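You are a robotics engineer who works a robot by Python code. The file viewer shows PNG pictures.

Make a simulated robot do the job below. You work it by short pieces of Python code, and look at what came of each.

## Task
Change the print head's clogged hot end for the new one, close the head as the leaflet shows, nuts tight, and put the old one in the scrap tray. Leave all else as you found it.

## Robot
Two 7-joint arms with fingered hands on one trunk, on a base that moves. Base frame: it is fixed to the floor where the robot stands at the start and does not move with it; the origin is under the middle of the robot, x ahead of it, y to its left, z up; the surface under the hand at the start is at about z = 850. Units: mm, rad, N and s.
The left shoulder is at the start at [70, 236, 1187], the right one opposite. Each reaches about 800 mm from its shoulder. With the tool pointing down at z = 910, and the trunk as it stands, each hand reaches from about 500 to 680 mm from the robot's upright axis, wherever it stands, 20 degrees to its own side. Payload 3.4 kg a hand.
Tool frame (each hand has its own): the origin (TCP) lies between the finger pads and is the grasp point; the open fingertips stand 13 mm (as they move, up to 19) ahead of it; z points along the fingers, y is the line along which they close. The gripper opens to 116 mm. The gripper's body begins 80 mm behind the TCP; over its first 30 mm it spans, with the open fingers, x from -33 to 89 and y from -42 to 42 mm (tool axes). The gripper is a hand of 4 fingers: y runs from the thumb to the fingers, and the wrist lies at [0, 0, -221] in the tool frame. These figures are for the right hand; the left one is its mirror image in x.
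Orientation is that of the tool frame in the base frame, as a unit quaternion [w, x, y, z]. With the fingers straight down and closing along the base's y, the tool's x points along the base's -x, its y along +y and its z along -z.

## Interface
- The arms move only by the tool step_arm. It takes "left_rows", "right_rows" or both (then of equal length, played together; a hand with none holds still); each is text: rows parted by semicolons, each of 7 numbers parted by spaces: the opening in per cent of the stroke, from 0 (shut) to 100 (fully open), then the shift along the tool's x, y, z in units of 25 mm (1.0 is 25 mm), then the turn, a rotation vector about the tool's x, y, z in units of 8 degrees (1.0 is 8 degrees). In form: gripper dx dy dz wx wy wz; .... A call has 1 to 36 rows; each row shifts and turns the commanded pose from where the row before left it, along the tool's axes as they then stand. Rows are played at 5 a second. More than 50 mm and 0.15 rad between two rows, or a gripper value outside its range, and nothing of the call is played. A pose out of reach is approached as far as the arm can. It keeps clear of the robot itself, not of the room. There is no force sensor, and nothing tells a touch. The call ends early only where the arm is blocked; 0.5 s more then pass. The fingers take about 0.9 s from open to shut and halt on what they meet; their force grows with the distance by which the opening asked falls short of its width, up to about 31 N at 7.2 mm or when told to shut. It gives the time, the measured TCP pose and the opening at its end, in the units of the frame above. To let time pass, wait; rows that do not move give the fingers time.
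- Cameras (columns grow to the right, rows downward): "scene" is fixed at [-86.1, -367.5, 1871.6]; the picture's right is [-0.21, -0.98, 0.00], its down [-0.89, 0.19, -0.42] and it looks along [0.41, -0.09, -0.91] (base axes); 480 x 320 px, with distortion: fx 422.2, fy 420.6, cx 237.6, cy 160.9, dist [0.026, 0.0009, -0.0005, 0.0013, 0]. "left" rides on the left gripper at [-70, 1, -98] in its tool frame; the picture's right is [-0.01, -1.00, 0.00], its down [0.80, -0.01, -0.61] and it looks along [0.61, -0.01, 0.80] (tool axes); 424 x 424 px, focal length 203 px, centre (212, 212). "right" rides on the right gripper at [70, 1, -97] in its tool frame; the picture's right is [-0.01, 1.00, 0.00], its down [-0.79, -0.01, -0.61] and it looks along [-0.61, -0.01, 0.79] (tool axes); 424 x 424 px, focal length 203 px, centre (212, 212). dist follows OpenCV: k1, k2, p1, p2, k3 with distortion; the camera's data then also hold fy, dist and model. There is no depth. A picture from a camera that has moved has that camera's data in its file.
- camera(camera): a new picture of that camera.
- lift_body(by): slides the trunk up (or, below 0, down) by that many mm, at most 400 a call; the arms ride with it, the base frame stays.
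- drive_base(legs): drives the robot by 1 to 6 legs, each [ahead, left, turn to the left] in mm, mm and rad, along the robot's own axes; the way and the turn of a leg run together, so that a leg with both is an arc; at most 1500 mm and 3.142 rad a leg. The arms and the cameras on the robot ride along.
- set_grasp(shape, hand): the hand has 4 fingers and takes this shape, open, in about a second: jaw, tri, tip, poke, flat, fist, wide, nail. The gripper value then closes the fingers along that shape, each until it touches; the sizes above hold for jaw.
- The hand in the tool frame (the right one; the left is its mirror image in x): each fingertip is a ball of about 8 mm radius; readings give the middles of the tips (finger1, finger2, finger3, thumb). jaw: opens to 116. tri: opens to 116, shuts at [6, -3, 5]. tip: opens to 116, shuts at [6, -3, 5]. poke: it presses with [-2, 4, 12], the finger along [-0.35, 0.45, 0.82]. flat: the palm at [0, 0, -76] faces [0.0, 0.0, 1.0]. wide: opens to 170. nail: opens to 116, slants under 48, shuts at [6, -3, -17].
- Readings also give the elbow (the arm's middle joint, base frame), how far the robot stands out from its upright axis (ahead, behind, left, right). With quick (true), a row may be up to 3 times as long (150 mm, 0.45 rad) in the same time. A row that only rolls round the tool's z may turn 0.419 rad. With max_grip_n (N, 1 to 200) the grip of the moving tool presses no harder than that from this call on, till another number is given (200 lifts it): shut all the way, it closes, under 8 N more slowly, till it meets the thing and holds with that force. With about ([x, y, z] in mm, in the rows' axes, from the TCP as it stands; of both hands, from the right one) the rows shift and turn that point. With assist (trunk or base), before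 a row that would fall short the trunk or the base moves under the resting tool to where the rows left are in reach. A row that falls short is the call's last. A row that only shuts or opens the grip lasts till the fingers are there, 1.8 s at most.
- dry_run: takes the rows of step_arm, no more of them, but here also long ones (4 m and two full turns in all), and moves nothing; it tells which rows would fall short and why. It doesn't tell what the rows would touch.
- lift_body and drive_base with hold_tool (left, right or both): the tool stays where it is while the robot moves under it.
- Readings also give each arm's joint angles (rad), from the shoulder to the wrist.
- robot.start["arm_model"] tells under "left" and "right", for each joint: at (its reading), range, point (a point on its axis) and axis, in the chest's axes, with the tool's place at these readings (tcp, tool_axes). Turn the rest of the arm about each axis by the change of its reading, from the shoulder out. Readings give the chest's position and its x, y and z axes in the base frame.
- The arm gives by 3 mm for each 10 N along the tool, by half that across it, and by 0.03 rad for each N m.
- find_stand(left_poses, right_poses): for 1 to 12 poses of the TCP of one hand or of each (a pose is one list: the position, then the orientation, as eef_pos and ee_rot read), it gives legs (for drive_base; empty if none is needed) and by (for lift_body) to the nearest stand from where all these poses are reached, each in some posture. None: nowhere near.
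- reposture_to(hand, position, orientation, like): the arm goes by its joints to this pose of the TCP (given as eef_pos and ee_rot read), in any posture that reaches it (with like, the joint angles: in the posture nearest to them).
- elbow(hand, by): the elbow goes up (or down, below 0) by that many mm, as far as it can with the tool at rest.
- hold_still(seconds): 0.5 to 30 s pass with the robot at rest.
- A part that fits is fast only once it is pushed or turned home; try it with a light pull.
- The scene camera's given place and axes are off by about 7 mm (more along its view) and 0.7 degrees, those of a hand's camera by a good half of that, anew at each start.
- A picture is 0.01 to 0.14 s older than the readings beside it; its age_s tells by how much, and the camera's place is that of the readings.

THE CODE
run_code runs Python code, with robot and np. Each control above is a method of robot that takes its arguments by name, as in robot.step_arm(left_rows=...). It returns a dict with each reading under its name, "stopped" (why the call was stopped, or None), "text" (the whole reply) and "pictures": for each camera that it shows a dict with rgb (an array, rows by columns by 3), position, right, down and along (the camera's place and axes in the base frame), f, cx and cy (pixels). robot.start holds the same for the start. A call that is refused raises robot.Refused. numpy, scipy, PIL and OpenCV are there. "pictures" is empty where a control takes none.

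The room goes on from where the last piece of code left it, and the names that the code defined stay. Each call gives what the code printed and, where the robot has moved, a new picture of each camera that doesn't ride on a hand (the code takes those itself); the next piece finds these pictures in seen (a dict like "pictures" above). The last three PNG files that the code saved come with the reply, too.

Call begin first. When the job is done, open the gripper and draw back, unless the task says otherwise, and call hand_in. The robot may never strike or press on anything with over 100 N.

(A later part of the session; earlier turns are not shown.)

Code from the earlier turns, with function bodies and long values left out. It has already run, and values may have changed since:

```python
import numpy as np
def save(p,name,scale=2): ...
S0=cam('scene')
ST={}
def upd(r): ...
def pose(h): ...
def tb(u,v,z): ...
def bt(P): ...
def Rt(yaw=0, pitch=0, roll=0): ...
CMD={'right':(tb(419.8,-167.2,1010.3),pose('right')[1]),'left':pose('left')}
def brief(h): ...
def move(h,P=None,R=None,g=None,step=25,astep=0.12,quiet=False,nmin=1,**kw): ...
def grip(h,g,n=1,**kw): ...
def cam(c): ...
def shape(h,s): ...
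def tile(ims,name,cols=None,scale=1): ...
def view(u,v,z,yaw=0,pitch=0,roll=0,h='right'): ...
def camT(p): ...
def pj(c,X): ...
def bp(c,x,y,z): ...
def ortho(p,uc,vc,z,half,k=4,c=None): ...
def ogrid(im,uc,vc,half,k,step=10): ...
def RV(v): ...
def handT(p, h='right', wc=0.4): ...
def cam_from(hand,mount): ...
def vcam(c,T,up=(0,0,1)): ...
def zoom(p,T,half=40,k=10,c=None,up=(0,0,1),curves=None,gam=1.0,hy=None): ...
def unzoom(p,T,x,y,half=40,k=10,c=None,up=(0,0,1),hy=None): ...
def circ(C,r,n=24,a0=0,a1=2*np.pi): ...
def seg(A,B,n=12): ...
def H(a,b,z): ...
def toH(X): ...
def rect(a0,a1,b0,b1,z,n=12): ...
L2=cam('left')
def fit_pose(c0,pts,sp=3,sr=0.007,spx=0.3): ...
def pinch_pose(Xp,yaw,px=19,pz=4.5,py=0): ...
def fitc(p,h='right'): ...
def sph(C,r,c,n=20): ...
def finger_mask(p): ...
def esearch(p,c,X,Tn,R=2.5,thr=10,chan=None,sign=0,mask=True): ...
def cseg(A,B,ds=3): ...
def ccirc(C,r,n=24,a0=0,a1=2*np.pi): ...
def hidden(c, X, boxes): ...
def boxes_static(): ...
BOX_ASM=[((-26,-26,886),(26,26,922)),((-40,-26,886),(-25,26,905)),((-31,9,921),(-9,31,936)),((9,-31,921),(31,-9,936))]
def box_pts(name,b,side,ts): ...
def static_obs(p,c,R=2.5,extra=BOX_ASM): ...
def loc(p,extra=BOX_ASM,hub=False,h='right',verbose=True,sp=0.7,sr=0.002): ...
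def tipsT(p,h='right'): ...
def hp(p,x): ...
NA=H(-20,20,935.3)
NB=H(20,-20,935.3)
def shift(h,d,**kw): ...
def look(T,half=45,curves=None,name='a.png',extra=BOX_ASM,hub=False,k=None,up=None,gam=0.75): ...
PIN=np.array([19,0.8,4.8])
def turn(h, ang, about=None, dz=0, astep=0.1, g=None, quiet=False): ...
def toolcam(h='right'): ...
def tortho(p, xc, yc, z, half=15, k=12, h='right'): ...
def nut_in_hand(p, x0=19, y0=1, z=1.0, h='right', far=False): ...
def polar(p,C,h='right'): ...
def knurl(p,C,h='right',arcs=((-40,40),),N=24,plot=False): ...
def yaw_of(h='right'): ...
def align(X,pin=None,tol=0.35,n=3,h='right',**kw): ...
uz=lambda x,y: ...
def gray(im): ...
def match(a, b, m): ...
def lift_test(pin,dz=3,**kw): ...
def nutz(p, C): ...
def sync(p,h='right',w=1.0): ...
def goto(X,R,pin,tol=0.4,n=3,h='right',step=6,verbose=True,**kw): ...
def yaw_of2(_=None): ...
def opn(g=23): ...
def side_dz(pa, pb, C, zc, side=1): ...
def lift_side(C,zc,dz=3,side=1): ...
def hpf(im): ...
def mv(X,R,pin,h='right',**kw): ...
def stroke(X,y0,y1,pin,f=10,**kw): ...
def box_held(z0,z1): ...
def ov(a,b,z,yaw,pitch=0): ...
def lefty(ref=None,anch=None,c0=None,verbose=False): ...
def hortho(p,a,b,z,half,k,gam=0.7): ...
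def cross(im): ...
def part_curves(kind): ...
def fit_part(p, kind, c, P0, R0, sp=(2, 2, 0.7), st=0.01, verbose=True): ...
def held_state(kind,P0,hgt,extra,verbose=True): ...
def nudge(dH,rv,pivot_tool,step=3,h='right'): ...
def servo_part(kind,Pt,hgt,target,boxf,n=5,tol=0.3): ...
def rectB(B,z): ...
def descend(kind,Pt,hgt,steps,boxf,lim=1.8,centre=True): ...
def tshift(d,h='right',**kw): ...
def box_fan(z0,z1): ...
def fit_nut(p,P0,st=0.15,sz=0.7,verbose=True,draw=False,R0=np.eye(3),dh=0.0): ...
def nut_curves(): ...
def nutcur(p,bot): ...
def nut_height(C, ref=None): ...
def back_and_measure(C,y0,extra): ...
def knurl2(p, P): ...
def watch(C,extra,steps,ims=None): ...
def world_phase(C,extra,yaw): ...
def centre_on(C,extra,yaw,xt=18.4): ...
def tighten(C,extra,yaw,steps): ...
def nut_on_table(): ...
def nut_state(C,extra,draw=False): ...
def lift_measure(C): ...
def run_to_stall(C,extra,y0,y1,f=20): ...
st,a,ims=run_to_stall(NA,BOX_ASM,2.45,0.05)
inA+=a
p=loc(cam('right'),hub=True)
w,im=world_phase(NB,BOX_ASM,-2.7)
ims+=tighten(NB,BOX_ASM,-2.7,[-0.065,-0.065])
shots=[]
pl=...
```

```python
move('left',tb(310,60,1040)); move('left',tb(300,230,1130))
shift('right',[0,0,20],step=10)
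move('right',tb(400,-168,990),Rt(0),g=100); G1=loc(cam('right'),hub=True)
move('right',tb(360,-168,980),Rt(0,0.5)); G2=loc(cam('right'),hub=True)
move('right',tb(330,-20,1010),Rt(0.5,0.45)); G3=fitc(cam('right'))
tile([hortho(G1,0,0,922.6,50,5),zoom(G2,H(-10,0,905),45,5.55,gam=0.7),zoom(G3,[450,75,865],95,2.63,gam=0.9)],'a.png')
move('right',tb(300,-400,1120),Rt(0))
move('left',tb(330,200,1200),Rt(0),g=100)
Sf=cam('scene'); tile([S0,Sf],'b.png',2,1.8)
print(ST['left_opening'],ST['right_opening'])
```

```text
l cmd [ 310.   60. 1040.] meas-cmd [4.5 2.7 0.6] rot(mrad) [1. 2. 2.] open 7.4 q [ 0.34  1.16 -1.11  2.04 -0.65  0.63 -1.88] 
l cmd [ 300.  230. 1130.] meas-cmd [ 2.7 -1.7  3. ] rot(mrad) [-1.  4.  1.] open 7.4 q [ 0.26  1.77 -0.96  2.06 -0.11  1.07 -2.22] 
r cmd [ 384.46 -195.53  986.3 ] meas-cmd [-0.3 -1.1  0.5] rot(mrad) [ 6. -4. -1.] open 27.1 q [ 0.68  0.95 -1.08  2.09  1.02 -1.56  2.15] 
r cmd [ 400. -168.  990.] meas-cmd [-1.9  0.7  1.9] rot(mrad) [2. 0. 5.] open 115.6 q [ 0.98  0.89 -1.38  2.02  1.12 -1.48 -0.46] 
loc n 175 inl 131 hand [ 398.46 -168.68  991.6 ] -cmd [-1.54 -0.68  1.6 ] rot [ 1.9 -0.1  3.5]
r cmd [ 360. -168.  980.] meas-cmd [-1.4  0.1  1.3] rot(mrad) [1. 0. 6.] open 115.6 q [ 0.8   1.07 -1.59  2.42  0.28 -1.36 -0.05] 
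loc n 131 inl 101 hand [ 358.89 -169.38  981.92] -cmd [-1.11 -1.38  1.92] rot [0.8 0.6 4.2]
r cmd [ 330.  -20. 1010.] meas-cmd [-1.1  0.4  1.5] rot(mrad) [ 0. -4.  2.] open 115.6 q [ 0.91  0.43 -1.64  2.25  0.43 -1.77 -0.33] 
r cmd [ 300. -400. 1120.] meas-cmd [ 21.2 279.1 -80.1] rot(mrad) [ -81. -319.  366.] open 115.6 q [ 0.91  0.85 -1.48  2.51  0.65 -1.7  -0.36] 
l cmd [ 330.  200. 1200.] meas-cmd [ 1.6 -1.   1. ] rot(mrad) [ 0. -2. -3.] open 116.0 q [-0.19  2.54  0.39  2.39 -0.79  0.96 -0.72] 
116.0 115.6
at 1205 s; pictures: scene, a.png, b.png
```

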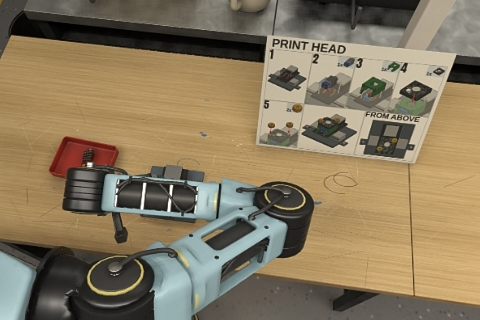

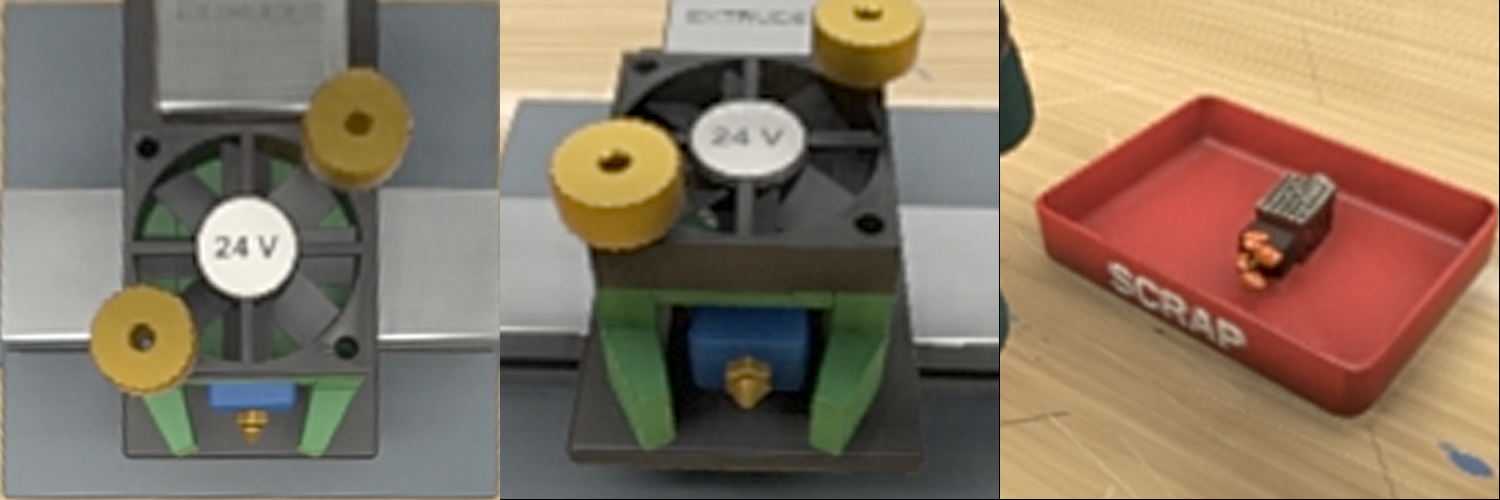

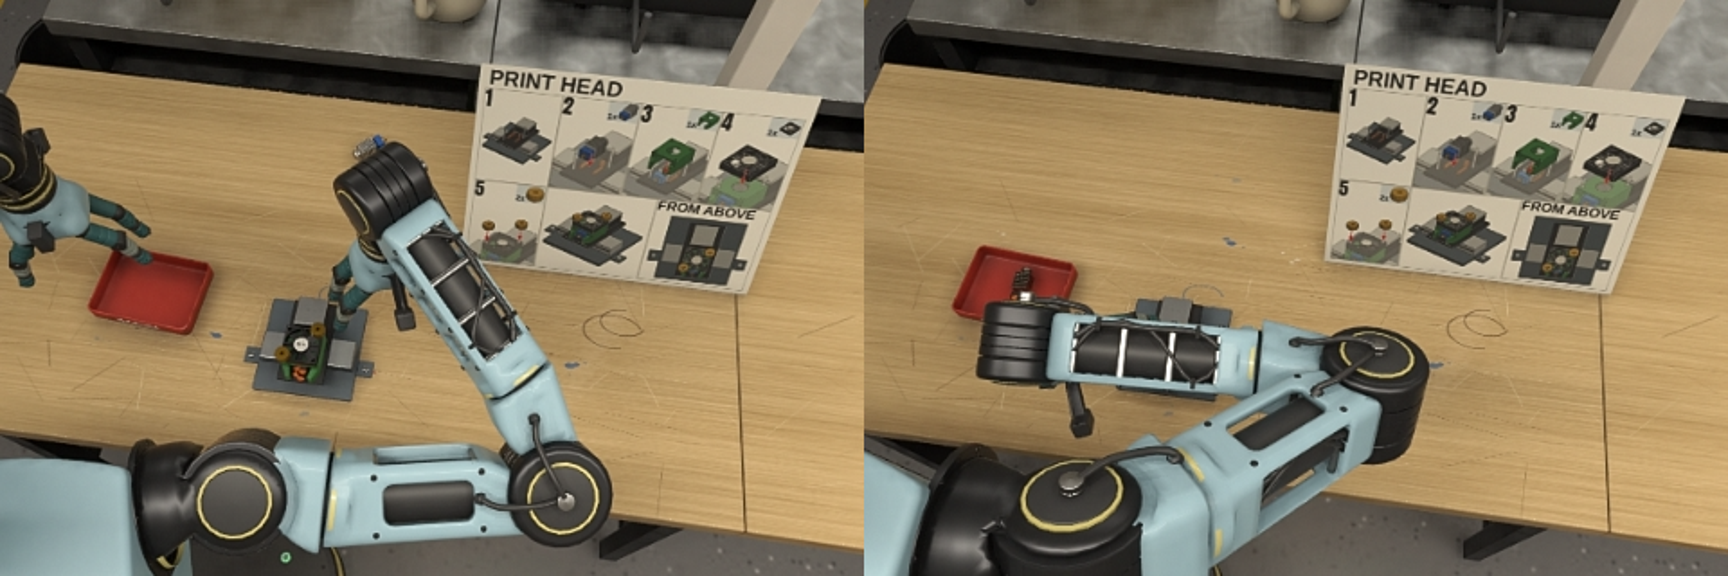

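```python
CMD['right']=pose('right')
move('right',tb(400,-140,1060),Rt(0,0.05))
move('right',tb(400,-430,1130),Rt(0))
upd(robot.hold_still(seconds=2)); print(bt(ST['right_eef_pos']),bt(ST['left_eef_pos']))
Sf=cam('scene'); save(Sf,'a.png',3)
```

```text
r cmd [ 400. -140. 1060.] meas-cmd [-1.2 -1.9 -0.1] rot(mrad) [ 6.  0. -3.] open 115.6 q [ 0.99  0.82 -1.2   2.12  1.15 -1.68 -0.36] 
r cmd [ 400. -430. 1130.] meas-cmd [-2.  -2.1 -5. ] rot(mrad) [ 7. -5.  1.] open 115.6 q [ 0.93  1.6  -0.97  1.93  1.58 -1.52 -1.22] 
[ 397.89 -432.43 1125.4 ] [ 331.91  197.82 1200.7 ]
at 1211 s; pictures: scene, a.png
```

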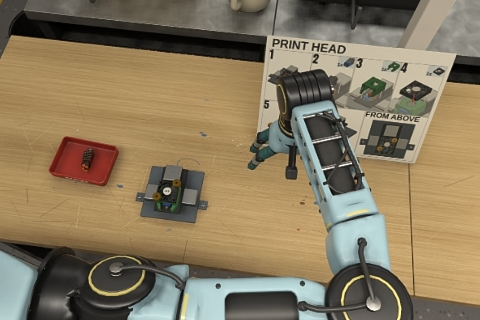

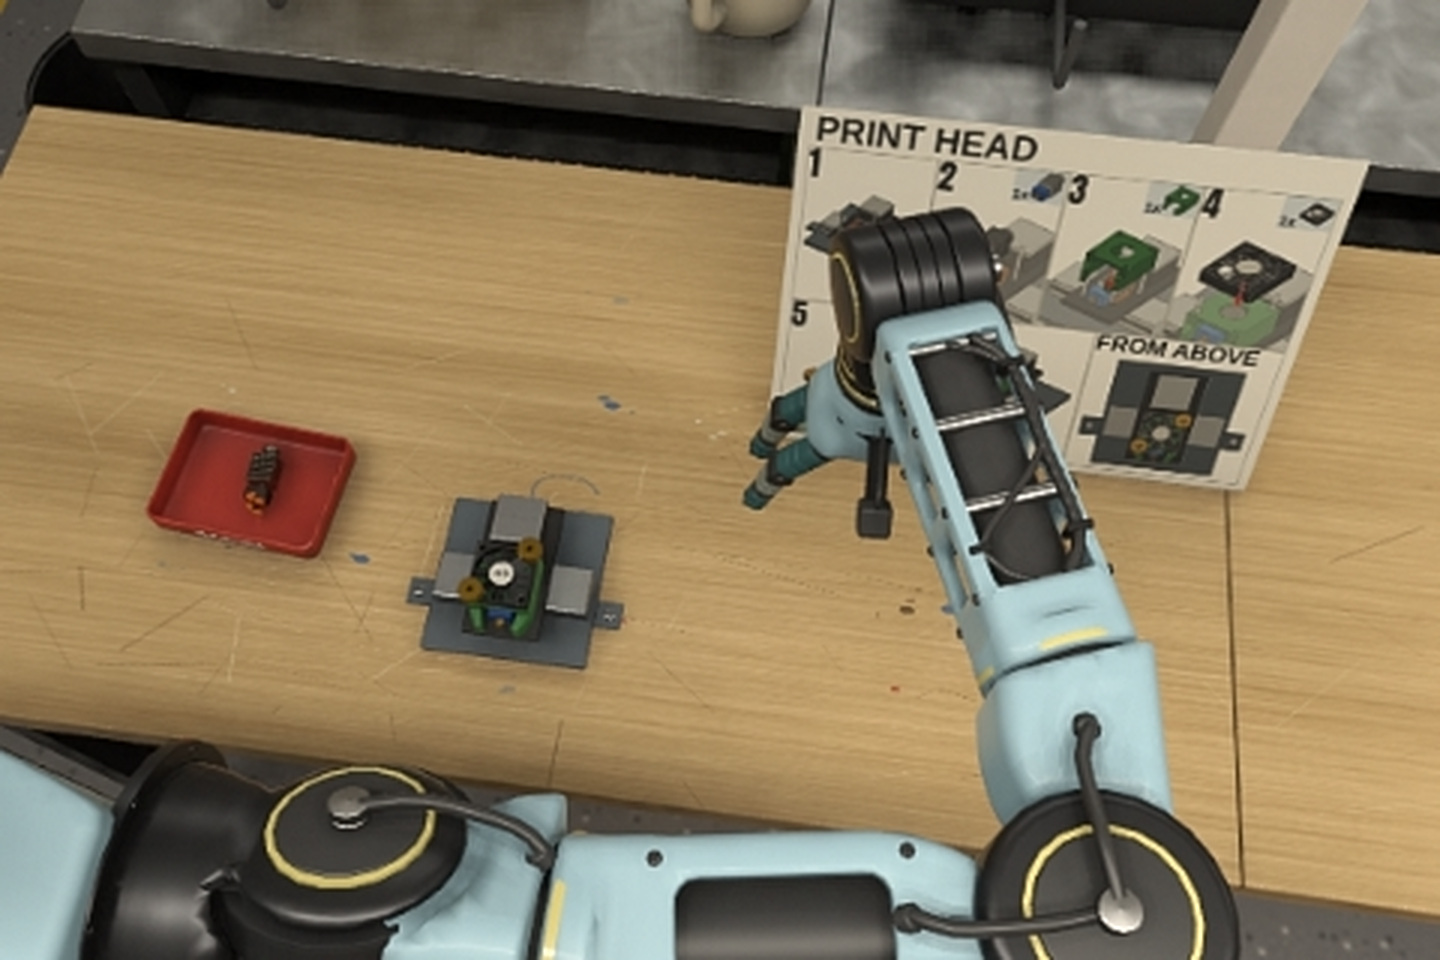

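Request:
hand_in()

```text
Handed in.
```

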